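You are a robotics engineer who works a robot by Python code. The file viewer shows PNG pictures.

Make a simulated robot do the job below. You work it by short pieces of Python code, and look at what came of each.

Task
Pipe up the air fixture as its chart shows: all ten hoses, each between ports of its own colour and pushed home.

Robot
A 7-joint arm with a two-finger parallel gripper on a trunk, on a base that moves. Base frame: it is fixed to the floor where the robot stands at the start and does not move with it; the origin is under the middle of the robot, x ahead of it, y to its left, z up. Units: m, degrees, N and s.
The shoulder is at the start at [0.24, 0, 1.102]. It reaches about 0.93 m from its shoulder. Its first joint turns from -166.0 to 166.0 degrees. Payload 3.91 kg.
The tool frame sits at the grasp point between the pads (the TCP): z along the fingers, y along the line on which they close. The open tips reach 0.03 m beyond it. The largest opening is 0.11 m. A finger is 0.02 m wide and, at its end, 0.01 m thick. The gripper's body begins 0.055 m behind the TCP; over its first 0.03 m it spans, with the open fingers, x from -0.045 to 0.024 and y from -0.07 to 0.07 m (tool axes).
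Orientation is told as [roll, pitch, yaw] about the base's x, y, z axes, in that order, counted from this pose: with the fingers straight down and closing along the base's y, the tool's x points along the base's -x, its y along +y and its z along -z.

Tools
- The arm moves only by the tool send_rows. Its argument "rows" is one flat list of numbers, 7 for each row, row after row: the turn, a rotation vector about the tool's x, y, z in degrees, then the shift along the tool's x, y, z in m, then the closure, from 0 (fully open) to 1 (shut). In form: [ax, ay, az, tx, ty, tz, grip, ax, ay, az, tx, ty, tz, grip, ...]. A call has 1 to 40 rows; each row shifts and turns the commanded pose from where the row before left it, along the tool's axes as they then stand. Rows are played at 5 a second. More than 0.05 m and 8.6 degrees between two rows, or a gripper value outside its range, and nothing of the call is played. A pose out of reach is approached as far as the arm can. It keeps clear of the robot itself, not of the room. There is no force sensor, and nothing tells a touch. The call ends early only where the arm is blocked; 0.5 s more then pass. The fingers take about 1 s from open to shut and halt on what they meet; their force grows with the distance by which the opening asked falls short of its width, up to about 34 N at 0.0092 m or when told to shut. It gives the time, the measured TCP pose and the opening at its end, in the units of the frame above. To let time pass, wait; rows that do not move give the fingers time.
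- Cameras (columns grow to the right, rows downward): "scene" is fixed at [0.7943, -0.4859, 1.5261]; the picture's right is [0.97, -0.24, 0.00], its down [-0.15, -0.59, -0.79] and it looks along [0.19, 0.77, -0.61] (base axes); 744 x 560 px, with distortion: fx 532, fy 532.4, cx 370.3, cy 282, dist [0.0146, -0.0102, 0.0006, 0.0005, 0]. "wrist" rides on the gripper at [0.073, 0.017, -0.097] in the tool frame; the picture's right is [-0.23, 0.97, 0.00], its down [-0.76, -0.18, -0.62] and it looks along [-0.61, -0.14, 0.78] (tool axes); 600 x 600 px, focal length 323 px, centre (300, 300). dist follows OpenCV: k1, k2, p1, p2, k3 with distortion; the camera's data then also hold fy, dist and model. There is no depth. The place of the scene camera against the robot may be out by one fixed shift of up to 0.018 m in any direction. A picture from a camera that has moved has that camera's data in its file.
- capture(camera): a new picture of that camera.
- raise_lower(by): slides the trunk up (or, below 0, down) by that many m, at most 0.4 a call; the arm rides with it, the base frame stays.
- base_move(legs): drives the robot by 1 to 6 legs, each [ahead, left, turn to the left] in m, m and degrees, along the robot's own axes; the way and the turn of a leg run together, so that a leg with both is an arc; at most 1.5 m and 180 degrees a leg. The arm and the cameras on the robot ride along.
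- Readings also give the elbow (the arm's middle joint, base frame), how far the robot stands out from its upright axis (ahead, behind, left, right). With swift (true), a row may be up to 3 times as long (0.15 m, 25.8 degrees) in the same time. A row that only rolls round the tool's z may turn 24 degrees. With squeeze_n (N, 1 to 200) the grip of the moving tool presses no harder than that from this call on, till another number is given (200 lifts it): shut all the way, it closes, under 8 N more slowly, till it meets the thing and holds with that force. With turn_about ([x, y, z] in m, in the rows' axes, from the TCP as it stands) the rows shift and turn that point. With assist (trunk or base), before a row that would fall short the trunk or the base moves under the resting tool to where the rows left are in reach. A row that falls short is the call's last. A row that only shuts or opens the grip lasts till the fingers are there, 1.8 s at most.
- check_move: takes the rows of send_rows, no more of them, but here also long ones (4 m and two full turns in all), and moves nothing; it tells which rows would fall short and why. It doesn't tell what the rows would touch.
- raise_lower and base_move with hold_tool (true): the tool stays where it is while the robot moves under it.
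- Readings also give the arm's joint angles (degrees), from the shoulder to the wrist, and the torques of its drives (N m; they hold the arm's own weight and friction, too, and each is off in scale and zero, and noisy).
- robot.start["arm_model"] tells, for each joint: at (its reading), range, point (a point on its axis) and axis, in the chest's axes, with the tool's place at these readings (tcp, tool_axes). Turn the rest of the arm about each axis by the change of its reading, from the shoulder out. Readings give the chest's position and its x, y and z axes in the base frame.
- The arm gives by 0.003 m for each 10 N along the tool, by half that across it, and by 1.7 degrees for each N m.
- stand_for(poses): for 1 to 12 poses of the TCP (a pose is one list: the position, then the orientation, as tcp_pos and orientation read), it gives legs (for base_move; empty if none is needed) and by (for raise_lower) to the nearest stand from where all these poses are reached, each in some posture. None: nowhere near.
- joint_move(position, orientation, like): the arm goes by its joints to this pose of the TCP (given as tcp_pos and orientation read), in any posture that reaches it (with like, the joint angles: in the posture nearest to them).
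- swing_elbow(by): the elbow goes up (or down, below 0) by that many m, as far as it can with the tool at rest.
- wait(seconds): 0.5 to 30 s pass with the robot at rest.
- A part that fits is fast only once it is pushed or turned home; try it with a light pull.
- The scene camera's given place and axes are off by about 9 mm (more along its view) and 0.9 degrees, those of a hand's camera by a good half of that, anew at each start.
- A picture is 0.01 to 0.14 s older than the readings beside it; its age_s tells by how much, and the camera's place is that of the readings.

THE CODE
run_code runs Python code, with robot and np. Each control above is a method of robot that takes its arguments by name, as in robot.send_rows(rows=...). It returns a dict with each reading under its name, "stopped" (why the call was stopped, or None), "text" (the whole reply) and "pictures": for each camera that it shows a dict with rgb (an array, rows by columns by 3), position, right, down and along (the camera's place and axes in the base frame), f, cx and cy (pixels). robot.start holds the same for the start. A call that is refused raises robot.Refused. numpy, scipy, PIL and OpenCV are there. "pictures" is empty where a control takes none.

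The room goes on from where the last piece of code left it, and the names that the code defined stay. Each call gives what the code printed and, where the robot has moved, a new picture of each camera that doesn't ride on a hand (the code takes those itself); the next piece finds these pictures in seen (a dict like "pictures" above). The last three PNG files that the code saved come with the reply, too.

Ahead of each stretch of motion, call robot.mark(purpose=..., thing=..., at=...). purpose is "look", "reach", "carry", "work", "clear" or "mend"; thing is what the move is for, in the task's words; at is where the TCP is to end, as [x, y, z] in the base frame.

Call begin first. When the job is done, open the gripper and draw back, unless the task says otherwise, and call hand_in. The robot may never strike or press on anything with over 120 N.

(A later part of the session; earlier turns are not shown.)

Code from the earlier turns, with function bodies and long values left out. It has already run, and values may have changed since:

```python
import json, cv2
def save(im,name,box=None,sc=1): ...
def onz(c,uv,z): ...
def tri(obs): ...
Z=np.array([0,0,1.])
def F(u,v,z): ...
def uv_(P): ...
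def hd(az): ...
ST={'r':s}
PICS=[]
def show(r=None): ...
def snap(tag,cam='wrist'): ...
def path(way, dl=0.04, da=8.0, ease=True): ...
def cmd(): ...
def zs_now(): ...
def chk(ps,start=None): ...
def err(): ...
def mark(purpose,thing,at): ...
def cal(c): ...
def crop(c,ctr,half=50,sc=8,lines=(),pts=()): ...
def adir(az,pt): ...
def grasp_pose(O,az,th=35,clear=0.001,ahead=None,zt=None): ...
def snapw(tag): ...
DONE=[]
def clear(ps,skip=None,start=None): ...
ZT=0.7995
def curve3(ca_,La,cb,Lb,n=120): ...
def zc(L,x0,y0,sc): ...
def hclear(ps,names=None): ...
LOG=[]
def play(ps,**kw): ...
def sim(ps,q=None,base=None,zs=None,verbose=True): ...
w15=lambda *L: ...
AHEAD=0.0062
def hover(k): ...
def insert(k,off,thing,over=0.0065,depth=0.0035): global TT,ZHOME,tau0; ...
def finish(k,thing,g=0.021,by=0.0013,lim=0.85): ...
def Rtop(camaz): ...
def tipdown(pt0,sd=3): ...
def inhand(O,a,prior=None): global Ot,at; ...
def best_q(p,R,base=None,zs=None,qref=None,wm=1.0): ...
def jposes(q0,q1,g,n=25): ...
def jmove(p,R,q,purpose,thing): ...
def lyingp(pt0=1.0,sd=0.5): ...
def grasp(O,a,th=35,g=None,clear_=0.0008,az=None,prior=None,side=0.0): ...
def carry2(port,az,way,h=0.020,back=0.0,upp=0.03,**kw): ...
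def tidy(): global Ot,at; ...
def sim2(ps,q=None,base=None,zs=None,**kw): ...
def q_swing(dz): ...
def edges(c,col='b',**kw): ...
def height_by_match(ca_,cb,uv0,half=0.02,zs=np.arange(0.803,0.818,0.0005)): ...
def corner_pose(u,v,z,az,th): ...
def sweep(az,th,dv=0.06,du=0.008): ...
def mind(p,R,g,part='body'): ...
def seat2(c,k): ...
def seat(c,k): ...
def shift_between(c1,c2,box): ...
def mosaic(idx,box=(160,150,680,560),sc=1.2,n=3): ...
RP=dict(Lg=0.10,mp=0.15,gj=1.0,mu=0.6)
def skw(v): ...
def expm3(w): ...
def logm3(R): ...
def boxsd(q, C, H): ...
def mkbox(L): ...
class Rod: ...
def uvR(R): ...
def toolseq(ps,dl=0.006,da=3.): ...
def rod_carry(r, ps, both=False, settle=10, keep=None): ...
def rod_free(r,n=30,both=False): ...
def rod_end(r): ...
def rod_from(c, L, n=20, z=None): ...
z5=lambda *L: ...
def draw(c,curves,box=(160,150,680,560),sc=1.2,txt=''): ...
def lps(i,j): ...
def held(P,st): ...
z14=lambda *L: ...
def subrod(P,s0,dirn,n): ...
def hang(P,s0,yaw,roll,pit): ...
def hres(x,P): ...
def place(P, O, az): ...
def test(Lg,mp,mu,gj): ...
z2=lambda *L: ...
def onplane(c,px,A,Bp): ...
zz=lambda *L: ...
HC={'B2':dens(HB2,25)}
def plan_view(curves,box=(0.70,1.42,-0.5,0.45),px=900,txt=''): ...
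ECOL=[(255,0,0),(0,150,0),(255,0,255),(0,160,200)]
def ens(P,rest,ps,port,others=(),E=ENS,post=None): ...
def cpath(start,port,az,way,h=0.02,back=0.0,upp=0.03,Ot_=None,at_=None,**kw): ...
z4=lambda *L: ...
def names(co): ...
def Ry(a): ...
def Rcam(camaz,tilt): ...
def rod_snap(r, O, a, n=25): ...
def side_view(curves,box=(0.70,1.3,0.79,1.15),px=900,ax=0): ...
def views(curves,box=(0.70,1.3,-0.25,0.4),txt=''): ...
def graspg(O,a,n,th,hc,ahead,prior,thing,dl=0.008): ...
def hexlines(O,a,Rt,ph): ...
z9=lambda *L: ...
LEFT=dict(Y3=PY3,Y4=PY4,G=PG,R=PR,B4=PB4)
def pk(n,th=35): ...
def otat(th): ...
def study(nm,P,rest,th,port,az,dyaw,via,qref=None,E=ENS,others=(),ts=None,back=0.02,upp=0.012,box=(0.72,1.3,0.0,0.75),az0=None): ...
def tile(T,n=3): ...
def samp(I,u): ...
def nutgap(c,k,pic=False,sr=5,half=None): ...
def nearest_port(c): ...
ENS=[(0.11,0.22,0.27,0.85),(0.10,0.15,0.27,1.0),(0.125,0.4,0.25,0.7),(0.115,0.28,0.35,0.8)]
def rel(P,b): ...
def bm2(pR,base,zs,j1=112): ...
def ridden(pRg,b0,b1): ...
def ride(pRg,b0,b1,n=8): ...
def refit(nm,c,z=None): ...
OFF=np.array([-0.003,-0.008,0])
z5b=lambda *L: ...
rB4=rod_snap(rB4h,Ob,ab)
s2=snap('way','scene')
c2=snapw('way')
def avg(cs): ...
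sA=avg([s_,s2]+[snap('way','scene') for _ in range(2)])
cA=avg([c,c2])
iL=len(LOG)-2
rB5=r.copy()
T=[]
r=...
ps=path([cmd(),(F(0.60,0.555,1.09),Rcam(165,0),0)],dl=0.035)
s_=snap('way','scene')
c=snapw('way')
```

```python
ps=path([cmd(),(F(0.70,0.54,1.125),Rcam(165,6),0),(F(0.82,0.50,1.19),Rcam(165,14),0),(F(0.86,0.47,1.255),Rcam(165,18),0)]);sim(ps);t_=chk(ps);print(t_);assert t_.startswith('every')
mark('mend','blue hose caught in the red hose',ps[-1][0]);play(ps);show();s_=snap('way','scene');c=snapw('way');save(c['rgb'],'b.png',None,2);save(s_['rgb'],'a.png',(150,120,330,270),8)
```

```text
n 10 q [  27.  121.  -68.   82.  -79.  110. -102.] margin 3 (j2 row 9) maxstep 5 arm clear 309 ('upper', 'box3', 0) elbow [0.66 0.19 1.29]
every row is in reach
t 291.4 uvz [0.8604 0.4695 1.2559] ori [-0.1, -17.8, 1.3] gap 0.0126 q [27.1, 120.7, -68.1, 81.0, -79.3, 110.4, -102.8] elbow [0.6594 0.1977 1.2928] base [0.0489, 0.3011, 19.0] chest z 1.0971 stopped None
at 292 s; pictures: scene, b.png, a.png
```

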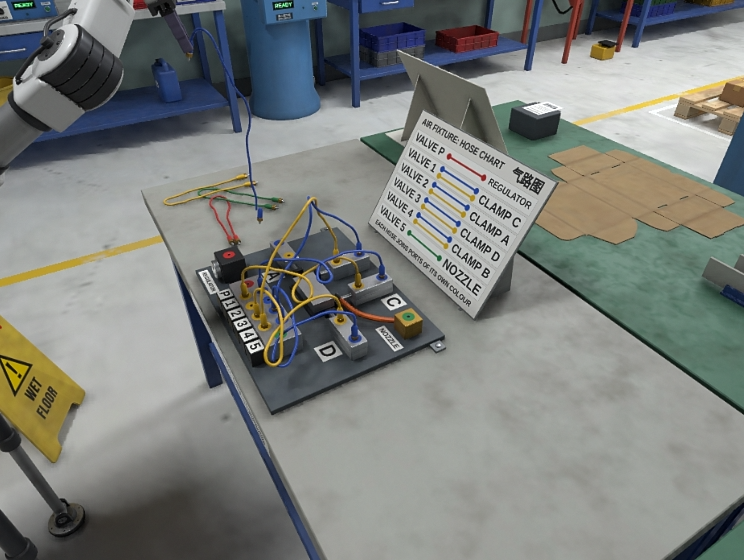

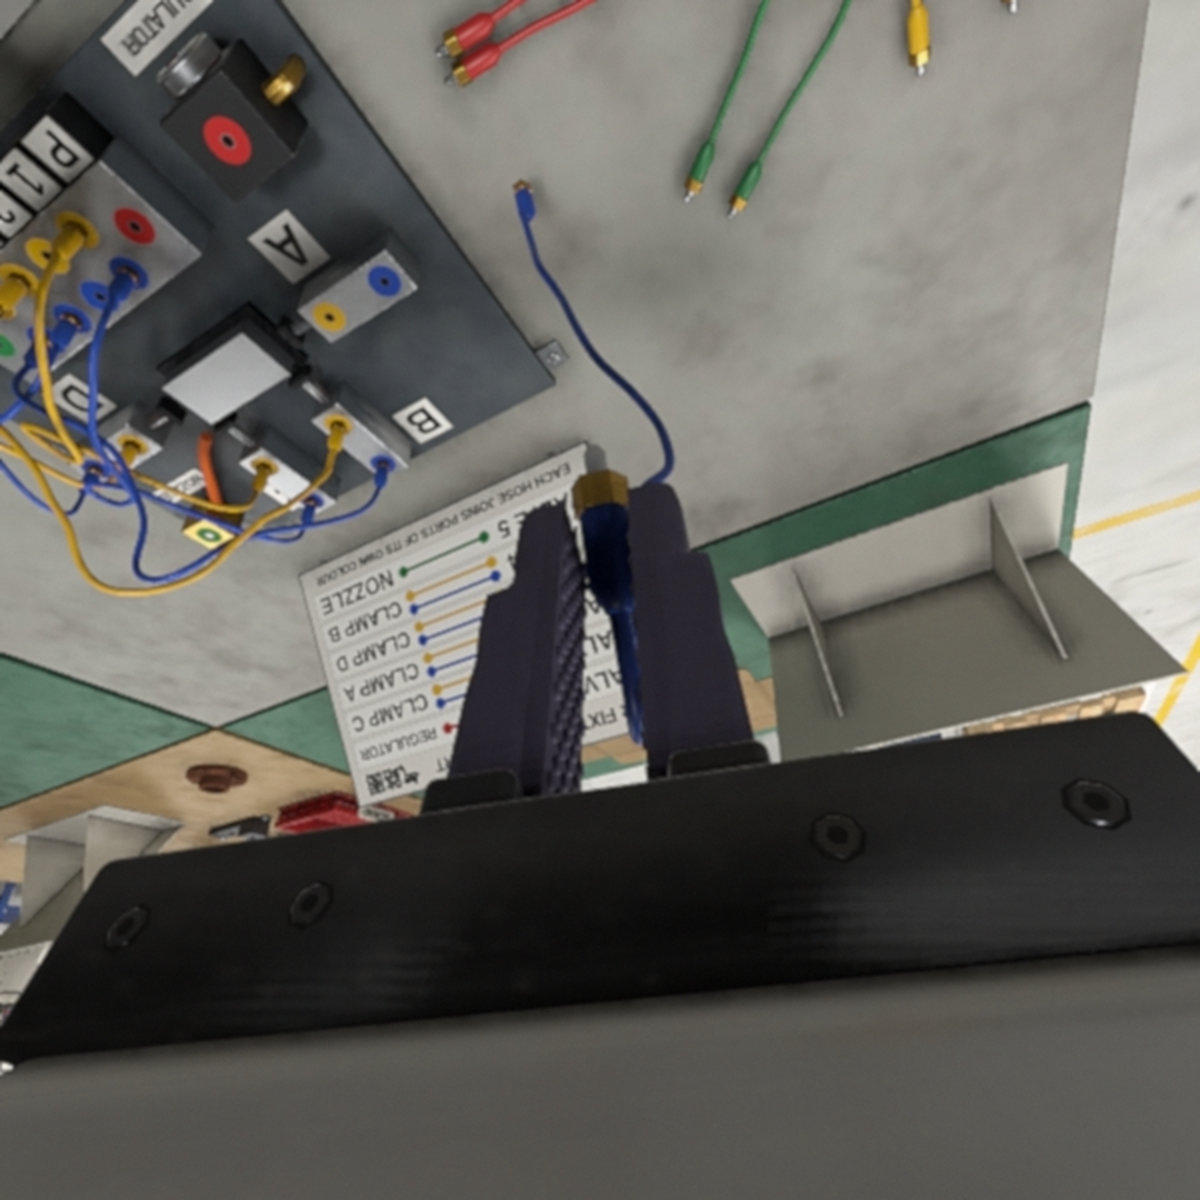

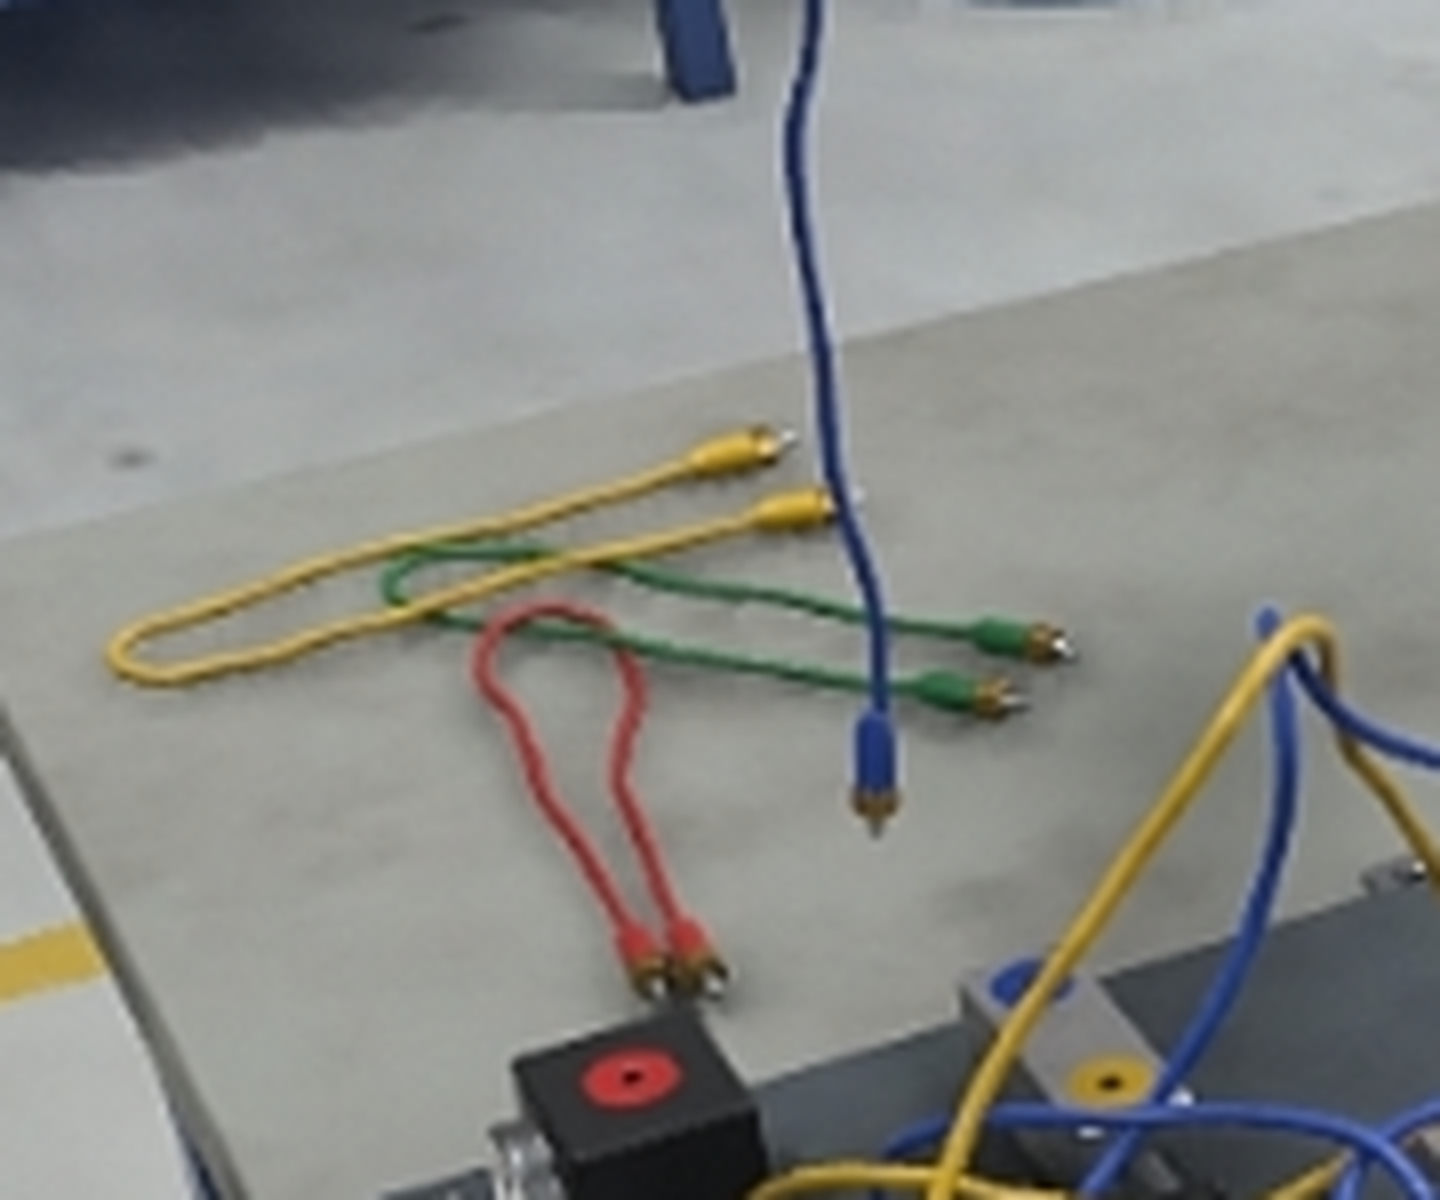

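```python
cs_=cal(s_);z8=lambda *L:zc(L,150,120,8);cw=cal(c)
Pt=tri([(cs_,z8((875,805))[0]),(cw,(261.5,94))]);print(uv_(Pt[0]),Pt[1])
LEFT['R']=rod_from(cs_,z8((652,978),(625,925),(585,850),(540,780),(505,705),(483,665),(505,622),(550,606),(605,625),(638,680),(625,745),(622,800),(655,870),(682,922),(708,972)))+OFF;print(LEFT['R'][[0,-1]])
iL=len(LOG)-2;HB4=[]
for e in ENS:
    RP.update(zip(('Lg','mp','mu','gj'),e));r=rB5.copy();rod_carry(r,lps(iL,iL+1),settle=40);print(rod_end(r));HB4.append(r)
def ens2(R0s,ps,post=True):
    out=[];h=(ps[-1][0]-0.02*Z,ps[-1][1],0)
    for e,r0 in zip(ENS,R0s):
        RP.update(zip(('Lg','mp','mu','gj'),e));r=r0.copy();r.done=list(DONE);rod_carry(r,[cmd()]+list(ps)+[h],settle=8);rod_free(r,15);out.append(r);print('   ',rod_end(r),'top',r.nodes()[:,2].max().round(2))
    RP.update(zip(('Lg','mp','mu','gj'),ENS[0]));return out
T=[]
for port,az,way in[('Ab',-50,[((1.05,0.44,1.22),Rcam(160,18)),((1.0,0.42,1.12),Rcam(155,24)),((0.91,0.35,0.99),Rcam(140,32))]),
 ('Ab',-90,[((1.05,0.44,1.22),Rcam(160,18)),((1.0,0.42,1.12),Rcam(145,24)),((0.93,0.35,0.99),Rcam(110,32))]),
 ('Ab',-20,[((1.05,0.44,1.22),Rcam(165,18)),((0.98,0.42,1.12),Rcam(165,24)),((0.89,0.34,0.99),Rcam(162,32))]),
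 ('2b',0,[((1.03,0.42,1.22),Rcam(165,18)),((0.93,0.33,1.10),Rcam(170,24)),((0.78,0.12,1.0),Rcam(178,32))])]:
    ps=carry2(port,az,way,back=0.02 if port=='Ab' else 0.06,upp=0.01);print(port,az);sim(ps);rs=ens2(HB4,ps);T.append(plan_view([(LEFT['R'],(255,0,0)),(LEFT['G'],(0,150,0))]+[(r.nodes(),c_) for r,c_ in zip(rs,ECOL)],box=(0.7,1.25,0.0,0.62),px=750,txt='%s %d'%(port,az)))
save(tile(T,4),'a.png')
```

```text
[0.9398 0.4016 0.8432] [array([ 0.1, -0.1]), array([-0.1, -0.3])]
length 0.516
[[0.8614 0.3971 0.8057]
 [0.8771 0.3918 0.8057]]
(array([0.937, 0.416, 0.84 ]), 10, -86)
(array([0.936, 0.418, 0.829]), 32, -85)
(array([0.942, 0.415, 0.85 ]), -13, -85)
(array([0.939, 0.416, 0.843]), 2, -85)
Ab -50
n 17 q [  42.  100. -102.  106. -116.   93.  -62.] margin 3 (j2 row 0) maxstep 22 arm clear 174 ('fore', 'box3', 16) elbow [0.67 0.09 1.15]
    (array([1.075, 0.377, 0.805]), 67, -10) top 0.93
    (array([1.027, 0.398, 0.805]), 83, -9) top 0.92
    (array([1.068, 0.347, 0.805]), 65, -21) top 0.92
    (array([1.089, 0.374, 0.805]), 65, -11) top 0.93
Ab -90
n 17 q [  30.   98. -103.   83. -102.  108.  -37.] margin 3 (j2 row 0) maxstep 18 arm clear 184 ('fore', 'box3', 16) elbow [0.71 0.16 1.14]
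    (array([1.057, 0.361, 0.805]), 67, -14) top 0.94
    (array([1.04 , 0.405, 0.805]), 50, -6) top 0.92
    (array([1.029, 0.346, 0.805]), 67, -22) top 0.94
    (array([1.062, 0.356, 0.805]), 64, -21) top 0.94
Ab -20
n 17 q [  54.   97.  -98.  116. -125.   78.  -89.] margin 3 (j2 row 0) maxstep 20 arm clear 158 ('fore', 'box3', 16) elbow [0.62 0.03 1.13]
    (array([1.065, 0.369, 0.805]), 70, -12) top 0.92
    (array([1.028, 0.382, 0.805]), 81, -11) top 0.92
    (array([1.085, 0.361, 0.805]), 66, -14) top 0.92
    (array([1.083, 0.369, 0.805]), 67, -12) top 0.92
2b 0
n 21 q [  96.   78.  -88.  127. -119.   69. -144.] margin 3 (j2 row 0) maxstep 14 arm clear 171 ('fore', '1y', 20) elbow [ 0.39 -0.07  1.02]
    (array([0.981, 0.348, 0.807]), 90, -18) top 0.92
    (array([0.977, 0.348, 0.809]), 90, -14) top 0.92
    (array([0.985, 0.332, 0.814]), 89, -10) top 0.92
    (array([1.004, 0.332, 0.815]), 83, -8) top 0.92
at 292 s; pictures: a.png
```

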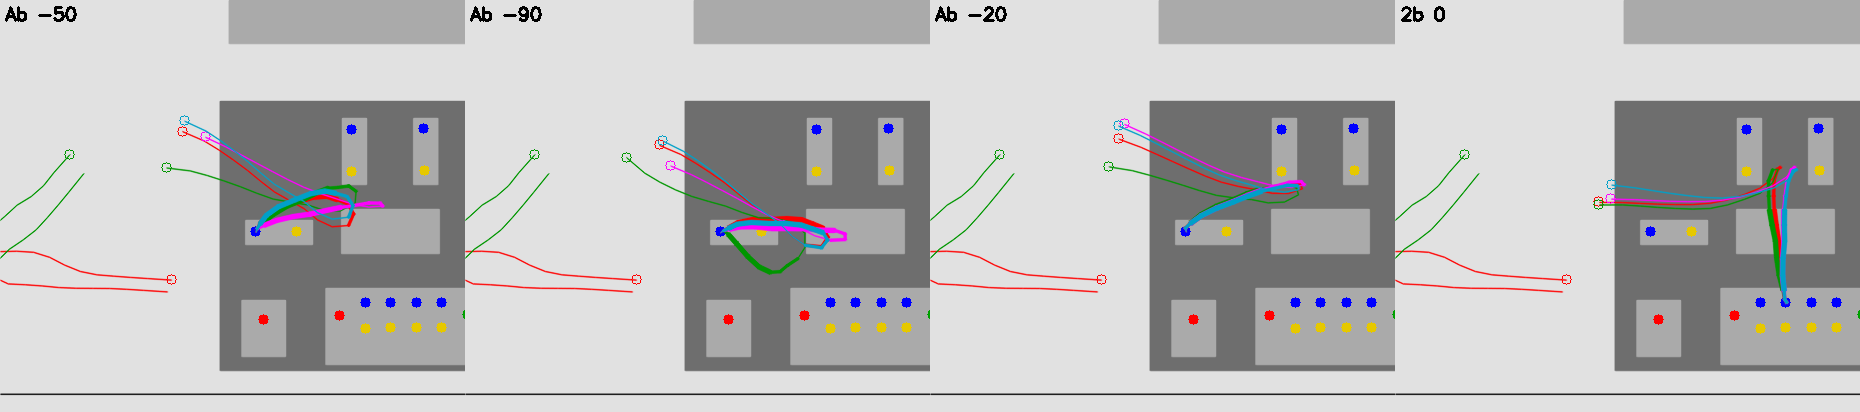

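```python
import inspect
names=['carry2','hover','insert','finish','nutgap','graspg','pre_of','path','play','chk','clear','hclear','sim','Rcam','ens2','ens','rebias','fitplug','guess','snap','snapw','save','mark','show','plan_view','views','inhand','tidy']
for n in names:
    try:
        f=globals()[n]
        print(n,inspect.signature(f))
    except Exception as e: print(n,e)
c=snap('s','scene')
print(c.keys())
save(c['rgb'],'a.png',None,2)
```

```text
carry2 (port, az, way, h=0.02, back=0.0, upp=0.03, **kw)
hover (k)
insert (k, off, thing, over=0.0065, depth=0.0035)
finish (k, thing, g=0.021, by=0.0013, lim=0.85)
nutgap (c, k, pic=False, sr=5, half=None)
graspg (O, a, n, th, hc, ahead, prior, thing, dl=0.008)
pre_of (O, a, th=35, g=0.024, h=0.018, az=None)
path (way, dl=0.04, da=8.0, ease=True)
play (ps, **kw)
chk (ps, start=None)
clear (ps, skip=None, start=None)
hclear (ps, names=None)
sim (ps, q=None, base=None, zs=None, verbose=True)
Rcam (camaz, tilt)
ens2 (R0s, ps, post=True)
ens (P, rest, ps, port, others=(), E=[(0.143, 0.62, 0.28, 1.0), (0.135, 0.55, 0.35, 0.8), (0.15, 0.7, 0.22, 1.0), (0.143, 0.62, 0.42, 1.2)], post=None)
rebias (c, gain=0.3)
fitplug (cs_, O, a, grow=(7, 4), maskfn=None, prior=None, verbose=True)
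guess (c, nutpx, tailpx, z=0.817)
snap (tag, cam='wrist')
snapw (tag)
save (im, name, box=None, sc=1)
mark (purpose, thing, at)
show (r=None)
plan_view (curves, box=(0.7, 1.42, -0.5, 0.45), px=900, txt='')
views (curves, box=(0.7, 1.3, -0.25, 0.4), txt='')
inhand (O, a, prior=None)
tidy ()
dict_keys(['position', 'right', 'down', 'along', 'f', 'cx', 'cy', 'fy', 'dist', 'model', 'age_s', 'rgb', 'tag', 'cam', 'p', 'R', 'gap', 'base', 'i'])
at 294 s; pictures: a.png
```

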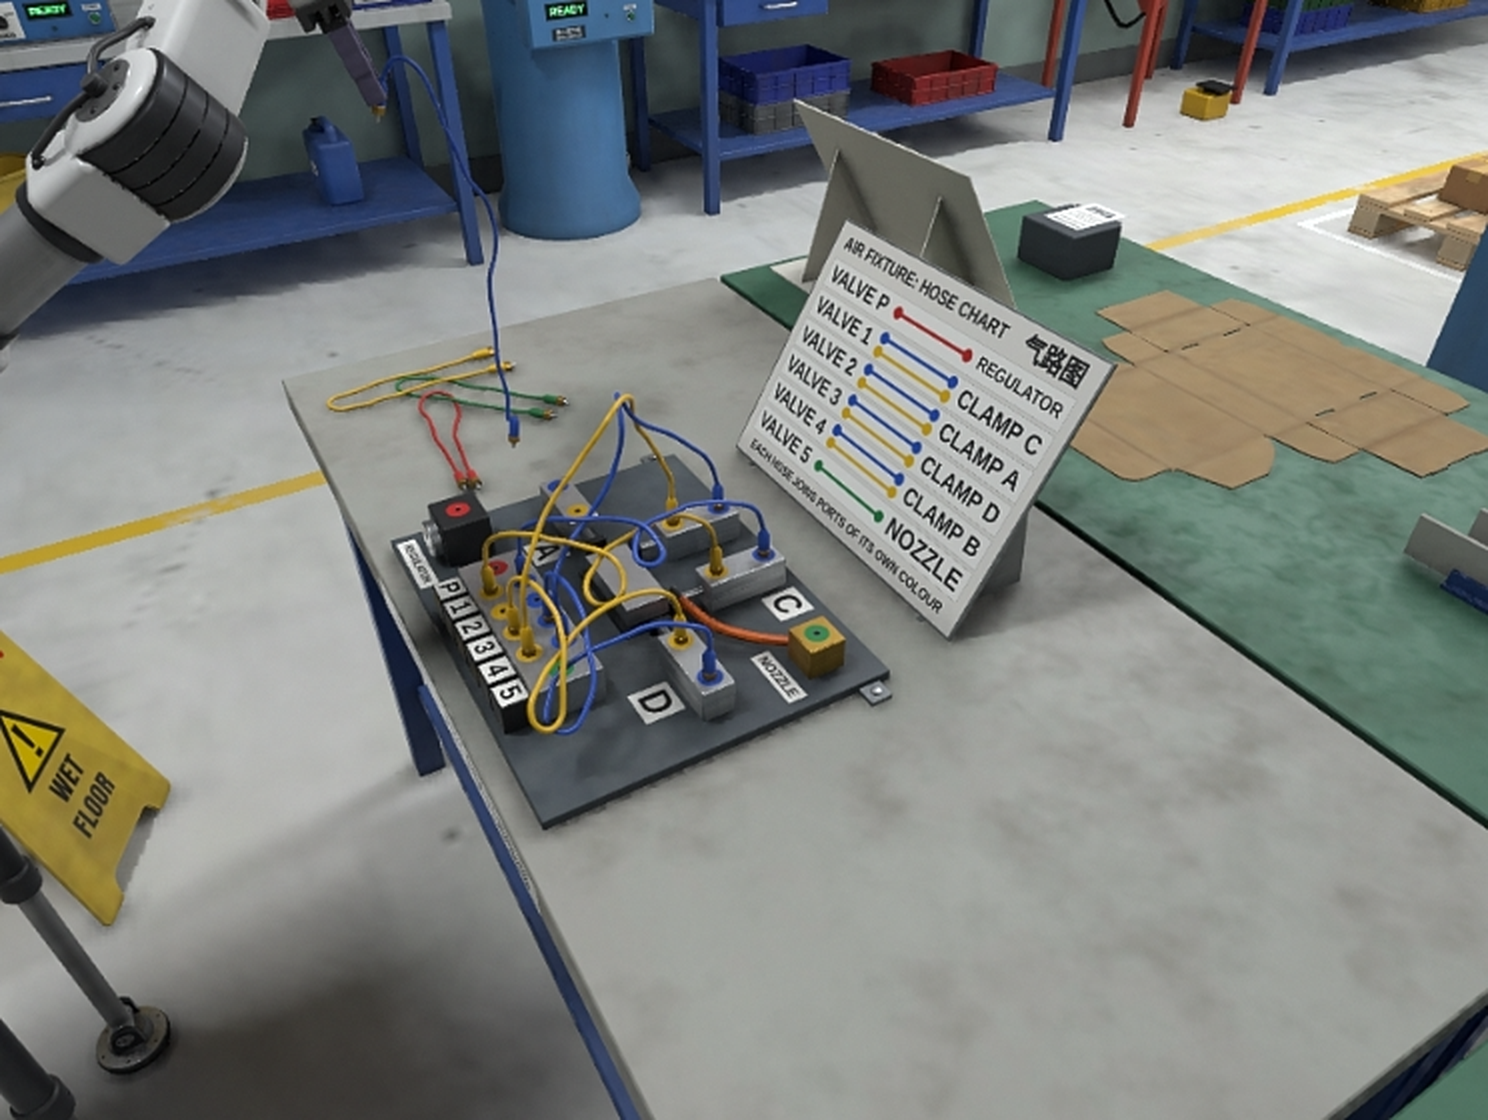

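```python
ps=carry2('Ab',-50,[((1.05,0.44,1.22),Rcam(160,18)),((1.0,0.42,1.12),Rcam(155,24)),((0.91,0.35,0.99),Rcam(140,32))],back=0.02,upp=0.01)
print(len(ps))
sim(ps);print(clear(ps));print(hclear(ps));print(chk(ps))
print(ST.keys())
```

```text
17
n 17 q [  42.  100. -102.  106. -116.   93.  -62.] margin 3 (j2 row 0) maxstep 22 arm clear 174 ('fore', 'box3', 16) elbow [0.67 0.09 1.15]
clear {'fing': (25, 'box4', 16), 'body': (65, 'box3', 16), 'cam': (114, 'box3', 16), 'wrist': (127, 'box3', 16)} of 17
None
hose clear {'B2': (178, 'fing', 16, [1.07, 0.15, 0.91]), 'Y2': (211, 'body', 16, [0.81, 0.06, 0.91]), 'B1': (206, 'body', 16, [0.85, 0.06, 0.9]), 'B3': (141, 'body', 16, [0.85, 0.13, 0.92]), 'Y1': (151, 'body', 16, [0.81, 0.13, 0.91]), 'Y3': (144, 'fing', 16, [1.02, 0.15, 0.89])}
None
every row is in reach
dict_keys(['r', 'g', 'cmd', 'enter', 'press'])
at 297 s; pictures: scene
```

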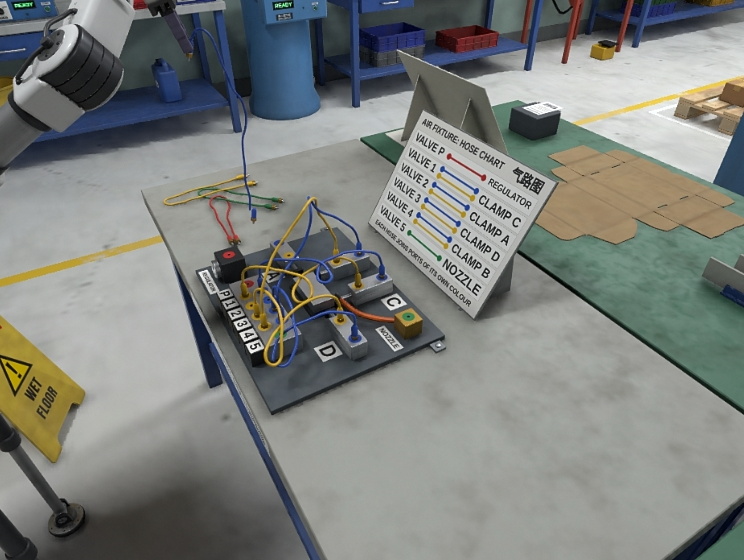

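```python
rs=ens2(HB4,ps)
mark('carry','blue hose plug to clamp A',ps[-1][0]);play(ps);show();print(err())
c,o=hover('Ab')
s=snap('s','scene');save(s['rgb'],'b.png',(120,130,480,400),4)
```

```text
(array([1.075, 0.377, 0.805]), 67, -10) top 0.93
    (array([1.027, 0.398, 0.805]), 83, -9) top 0.92
    (array([1.068, 0.347, 0.805]), 65, -21) top 0.92
    (array([1.089, 0.374, 0.805]), 65, -11) top 0.93
t 300.6 uvz [0.9293 0.2957 0.9042] ori [-0.5, -36.3, -33.3] gap 0.0126 q [42.1, 100.6, -102.2, 104.8, -115.4, 91.9, -63.0] elbow [0.6621 0.092  1.1545] base [0.0489, 0.3011, 19.0] chest z 1.0958 stopped None
(array([-0.0748,  0.9821, -0.7978]), array([ 0.1242,  0.2211, -0.2208]))
port Ab shift px [-1.8  0.4] contrast 42 est-map [-0.7 -0.5  0. ]
tip-port [ 0.3  0.9 10.1] tilt [-0.2  0. ]
at 301 s; pictures: scene, a.png, b.png
```

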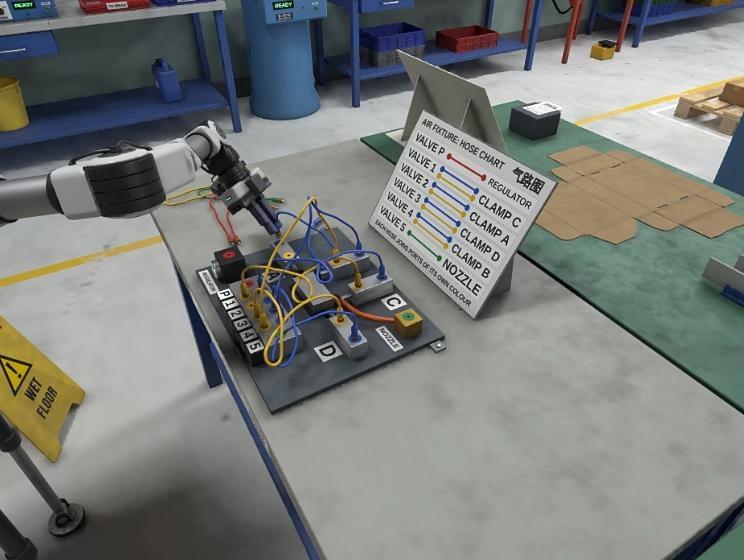

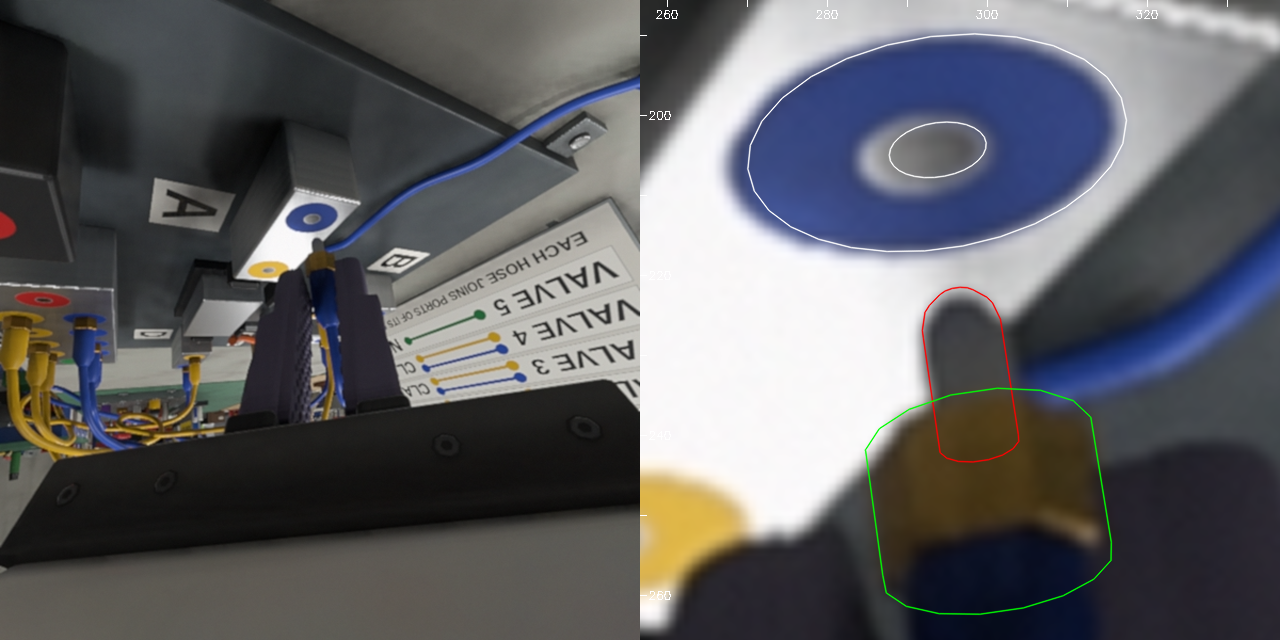

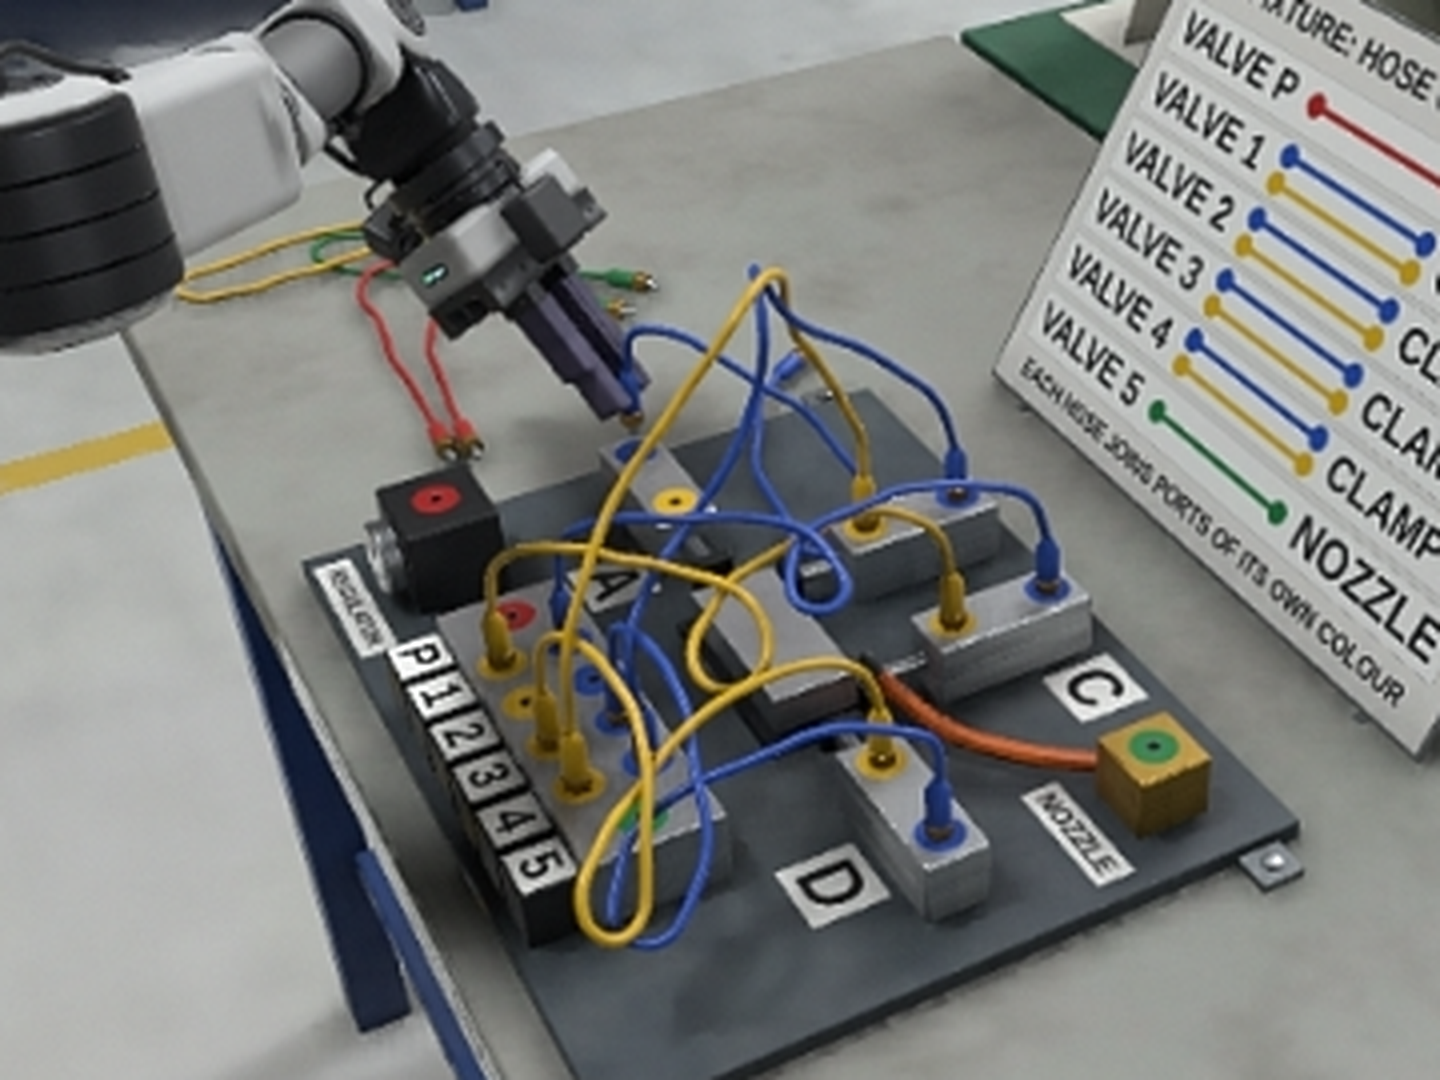

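```python
ok=insert('Ab',o+0.0004*Z,'blue hose plug into clamp A',over=0.007);print(ok,nutgap(PICS[-1],'Ab'))
```

```text
enter err [0.4 1.4 1. ] force [-0.3 -0.7  2.2] seat 7.7 edges [-0.7, 0.1] GAP 8.0 fingers 0.0126
press err [0.6 0.4 7.5] force [-1.1 -0.9 10.6] seat -0.4 edges [-0.7, -0.5] GAP 0.2 fingers 0.0126
True (np.float64(0.15), 25, 0.37)
at 303 s; pictures: scene, a.png
```

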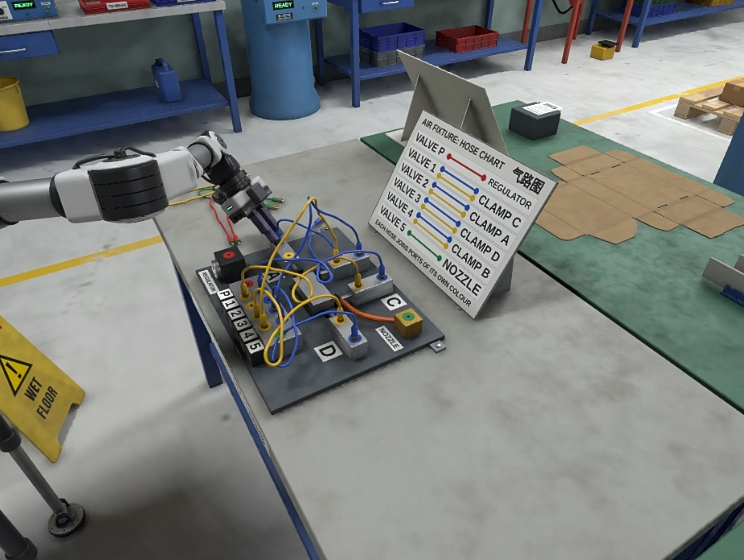

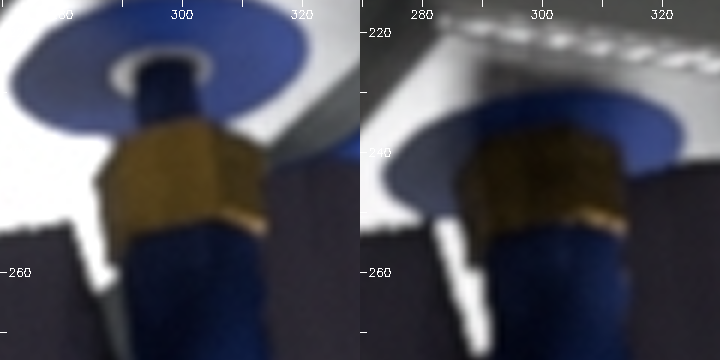

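```python
ok=finish('Ab','blue hose plug in clamp A',g=0.021,by=0.002);print(ok,nutgap(PICS[-2],'Ab'),nutgap(PICS[-1],'Ab'),DONE)
WAb=PICS[-1];S30=snap('s','scene');save(S30['rgb'],'b.png',(260,180,380,280),10);save(WAb['rgb'],'c.png',None,1.5)
```

```text
pull err [ 0.8  0.2 -0.9] force [ 1.5 -0.7 -2.2] seat -0.3 edges [-0.6, -0.4] GAP 0.2 fingers 0.0126
open err [1.3 0.2 1. ] force [ 1.2 -0.4 -0.9] seat 1.1 edges [0.5, 0.9] GAP 0.4 fingers 0.0215
True (np.float64(0.1), 26, 0.36) (np.float64(0.15), 27, 0.36) ['Db', '3b', '4b', 'Bb', 'Dy', '3y', 'Cb', '1b', 'Cy', '1y', 'By', '4y', 'Ab']
at 305 s; pictures: scene, a.png, b.png, c.png
```

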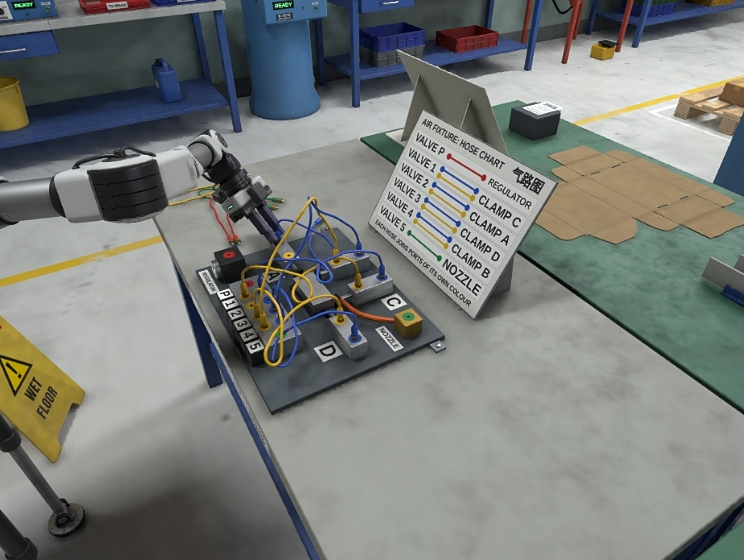

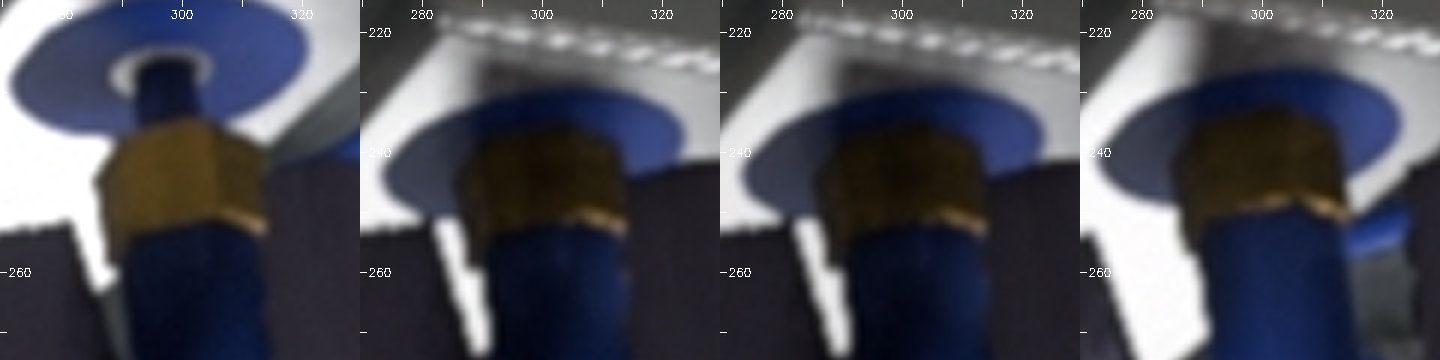

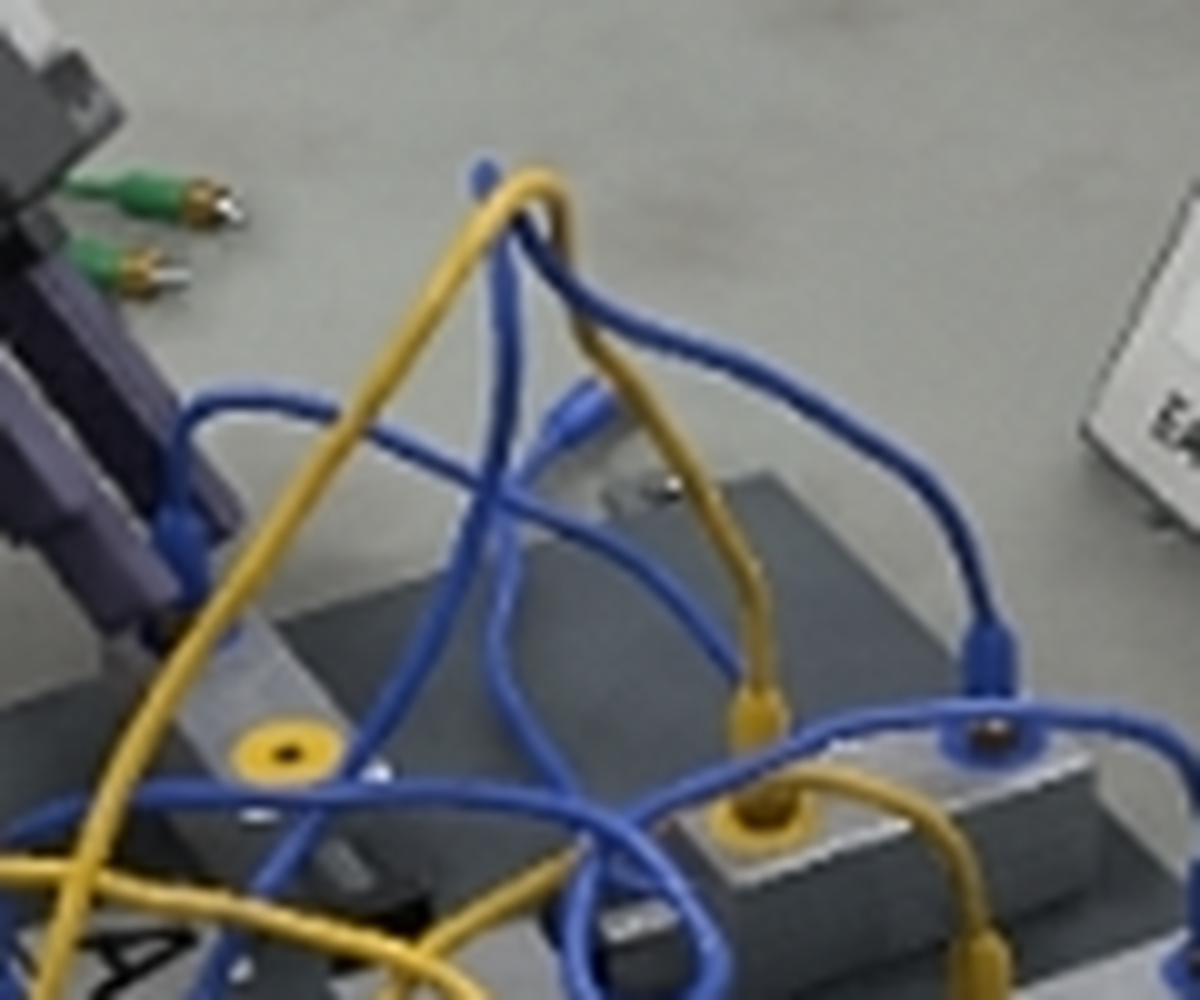

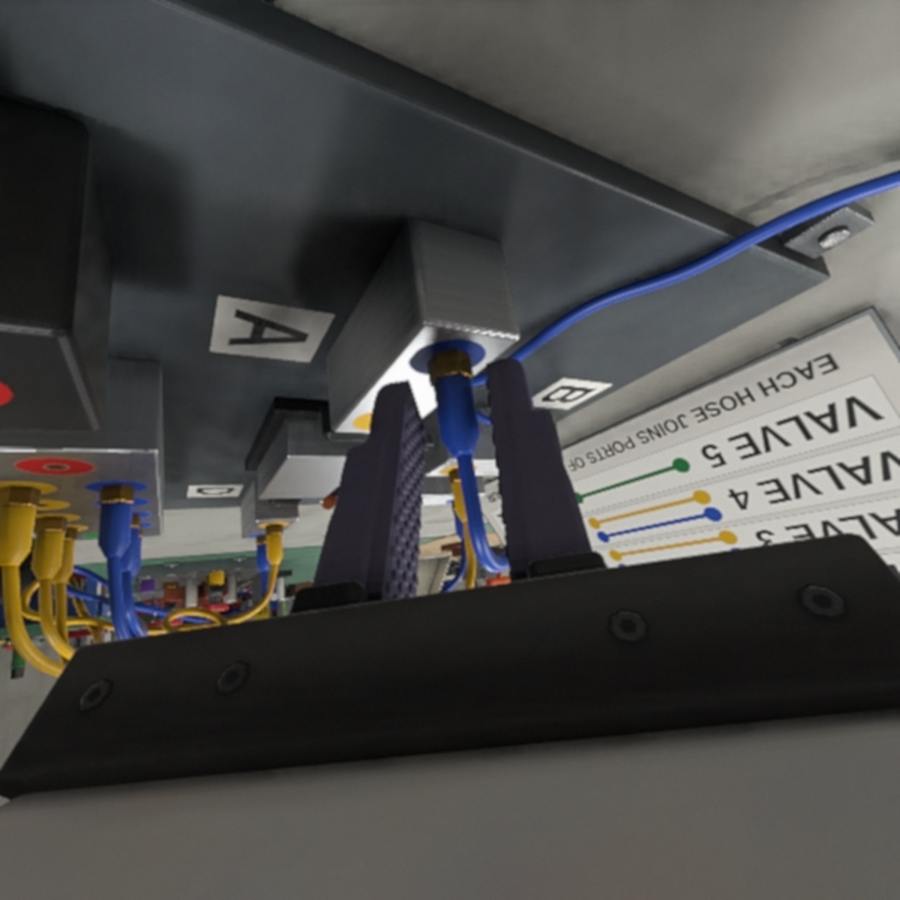

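```python
cS=cal(S30)
t_=uv_(onz(cS,zc([(545,440)],260,180,10)[0],0.812));b_=uv_(onz(cS,zc([(610,392)],260,180,10)[0],0.808));print(t_,b_,np.degrees(np.arctan2(*(b_-t_)[1::-1])))
# hose in wrist picture
Lw=w15((485,375),(540,340),(600,302),(660,283),(720,255),(780,226),(840,195),(899,178))
Ls=zc([(580,800),(540,745),(500,680),(492,630),(505,560),(505,500),(525,462),(548,438)],260,180,10)
C=curve3(cal(WAb),Lw,cS,Ls);print(np.array([uv_(p) for p in C[::4]]).round(3))
print({k:(v.shape,) for k,v in HC.items()})
save(tile([draw(S30,[(r.nodes(),c_) for r,c_ in zip(rs,ECOL)],box=(230,170,400,310),sc=4),draw(WAb,[(r.nodes(),c_) for r,c_ in zip(rs,ECOL)],box=(0,0,600,494),sc=680/600)[:560,:680]],2),'a.png')
save(views([(HC[k],(0,0,255) if k[0]=='B' else (220,180,0)) for k in HC]+[(rs[0].nodes(),(0,150,255))],box=(0.7,1.25,-0.15,0.5)),'b.png')
```

```text
[1.0678 0.3676 0.812 ] [1.0944 0.3862 0.808 ] 35.02840680887439
[[1.006 0.217 0.818]
 [1.007 0.234 0.818]
 [1.007 0.251 0.819]
 [1.01  0.267 0.818]
 [1.016 0.284 0.817]
 [1.024 0.299 0.818]
 [1.032 0.313 0.818]
 [1.039 0.329 0.817]
 [1.047 0.344 0.815]
 [1.057 0.358 0.813]]
{'B2': ((25, 3),), 'Y2': ((25, 3),), 'B1': ((25, 3),), 'B3': ((25, 3),), 'Y1': ((25, 3),), 'Y3': ((25, 3),)}
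Traceback (most recent call last):
  File "code199", line 8, in <module>
    save(tile([draw(S30,[(r.nodes(),c_) for r,c_ in zip(rs,ECOL)],box=(230,170,400,310),sc=4),draw(WAb,[(r.nodes(),c_) for r,c_ in zip(rs,ECOL)],box=(0,0,600,494),sc=680/600)[:560,:680]],2),'a.png')
         ~~~~^^^^^^^^^^^^^^^^^^^^^^^^^^^^^^^^^^^^^^^^^^^^^^^^^^^^^^^^^^^^^^^^^^^^^^^^^^^^^^^^^^^^^^^^^^^^^^^^^^^^^^^^^^^^^^^^^^^^^^^^^^^^^^^^^^^^^^^^^^^^^^^^^^^^^^^^^^^^^^^^^^^^^^^^^^^^^^^^
  File "code152", line 11, in tile
    return np.vstack([np.hstack(T[i:i+n]) for i in range(0,len(T),n)])
                      ~~~~~~~~~^^^^^^^^^^
ValueError: all the input array dimensions except for the concatenation axis must match exactly, but along dimension 0, the array at index 0 has size 560 and the array at index 1 has size 559
at 305 s; pictures: none, as the robot has not moved
```

```python
Of=F(1.100,0.393,ZT+0.0055);af=adir(42,-9) if False else hd(42)*np.cos(np.radians(9))-Z*np.sin(np.radians(9))
RB4=rod_snap(rs[0],Of,af);rod_free(RB4,3);print(rod_end(RB4))
A_=draw(S30,[(RB4.nodes(),(255,0,0))],box=(230,170,400,310),sc=5)
save(A_,'a.png')
save(views([(HC[k],(0,0,255) if k[0]=='B' else (220,180,0)) for k in HC]+[(RB4.nodes(),(0,150,255))],box=(0.7,1.25,-0.15,0.5)),'b.png')
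for th in (35,45,50):
  for az in (35,45,55):
    p,R=grasp_pose(F(1.100,0.393,ZT+0.0066),az,th,0.0008,ahead=AHEAD);print(th,az,best_q(p,R).round(),bm2((p,R),ST['r']['robot x, y, heading'],zs_now()),end=' ');clear([(p,R,0.024)]);hclear([(p,R,0.024)],['B1','Y3'])
```

```text
(array([1.091, 0.384, 0.805]), 65, -10)
35 35 [  48.   72.  -93.   84. -116.   31.   10.] 30 clear {'fing': (-1, 'box0', 0), 'body': (11, 'box1', 0), 'cam': (120, 'Ab', 0), 'wrist': (4, 'Ab', 0)} of 1
hose clear {'B1': (174, 'wrist', 0, [0.85, 0.06, 0.9]), 'Y3': (93, 'wrist', 0, [1.01, 0.14, 0.94])}
35 45 [ 47.  72. -92.  78. -90.  31. -20.] 30 clear {'fing': (-1, 'box0', 0), 'body': (11, 'box1', 0), 'cam': (124, 'box1', 0), 'wrist': (10, 'Ab', 0)} of 1
hose clear {'B1': (159, 'wrist', 0, [0.85, 0.06, 0.9]), 'Y3': (61, 'wrist', 0, [1.01, 0.15, 0.92])}
35 55 [ 44.  70. -86.  69. -75.  41. -45.] 30 clear {'fing': (-1, 'box0', 0), 'body': (11, 'box1', 0), 'cam': (124, 'box1', 0), 'wrist': (27, 'Ab', 0)} of 1
hose clear {'B1': (155, 'wrist', 0, [0.85, 0.06, 0.9]), 'Y3': (31, 'wrist', 0, [1.0, 0.14, 0.94])}
45 35 [  44.   71.  -86.   80. -113.   45.    6.] 30 clear {'fing': (-1, 'box0', 0), 'body': (27, 'box1', 0), 'cam': (134, 'box1', 0), 'wrist': (28, 'Ab', 0)} of 1
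hose clear {'B1': (204, 'wrist', 0, [0.85, 0.06, 0.9]), 'Y3': (101, 'wrist', 0, [1.0, 0.14, 0.94])}
45 45 [  42.   69.  -81.   75. -101.   49.  -16.] 30 clear {'fing': (-1, 'box0', 0), 'body': (27, 'box1', 0), 'cam': (134, 'box1', 0), 'wrist': (32, 'Ab', 0)} of 1
hose clear {'B1': (190, 'wrist', 0, [0.85, 0.06, 0.9]), 'Y3': (75, 'wrist', 0, [1.01, 0.14, 0.94])}
45 55 [ 40.  70. -79.  67. -88.  52. -36.] 30 clear {'fing': (-1, 'box0', 0), 'body': (27, 'box1', 0), 'cam': (134, 'box1', 0), 'wrist': (45, 'Ab', 0)} of 1
hose clear {'B1': (187, 'wrist', 0, [0.85, 0.06, 0.91]), 'Y3': (54, 'wrist', 0, [1.01, 0.15, 0.93])}
50 35 [  41.   72.  -85.   78. -111.   51.    5.] 30 clear {'fing': (-1, 'box0', 0), 'body': (35, 'box1', 0), 'cam': (138, 'box1', 0), 'wrist': (43, 'Ab', 0)} of 1
hose clear {'B1': (217, 'wrist', 0, [0.85, 0.06, 0.9]), 'Y3': (107, 'wrist', 0, [1.0, 0.14, 0.95])}
50 45 [  40.   70.  -80.   72. -103.   54.  -15.] 30 clear {'fing': (-1, 'box0', 0), 'body': (35, 'box1', 0), 'cam': (137, 'box1', 0), 'wrist': (47, 'Ab', 0)} of 1
hose clear {'B1': (209, 'wrist', 0, [0.85, 0.06, 0.9]), 'Y3': (85, 'wrist', 0, [1.01, 0.14, 0.94])}
50 55 [ 37.  68. -74.  65. -96.  60. -33.] 30 clear {'fing': (-1, 'box0', 0), 'body': (35, 'box1', 0), 'cam': (137, 'box1', 0), 'wrist': (57, 'Ab', 0)} of 1
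hose clear {'B1': (206, 'wrist', 0, [0.85, 0.06, 0.9]), 'Y3': (68, 'wrist', 0, [1.01, 0.14, 0.94])}
at 305 s; pictures: a.png, b.png
```

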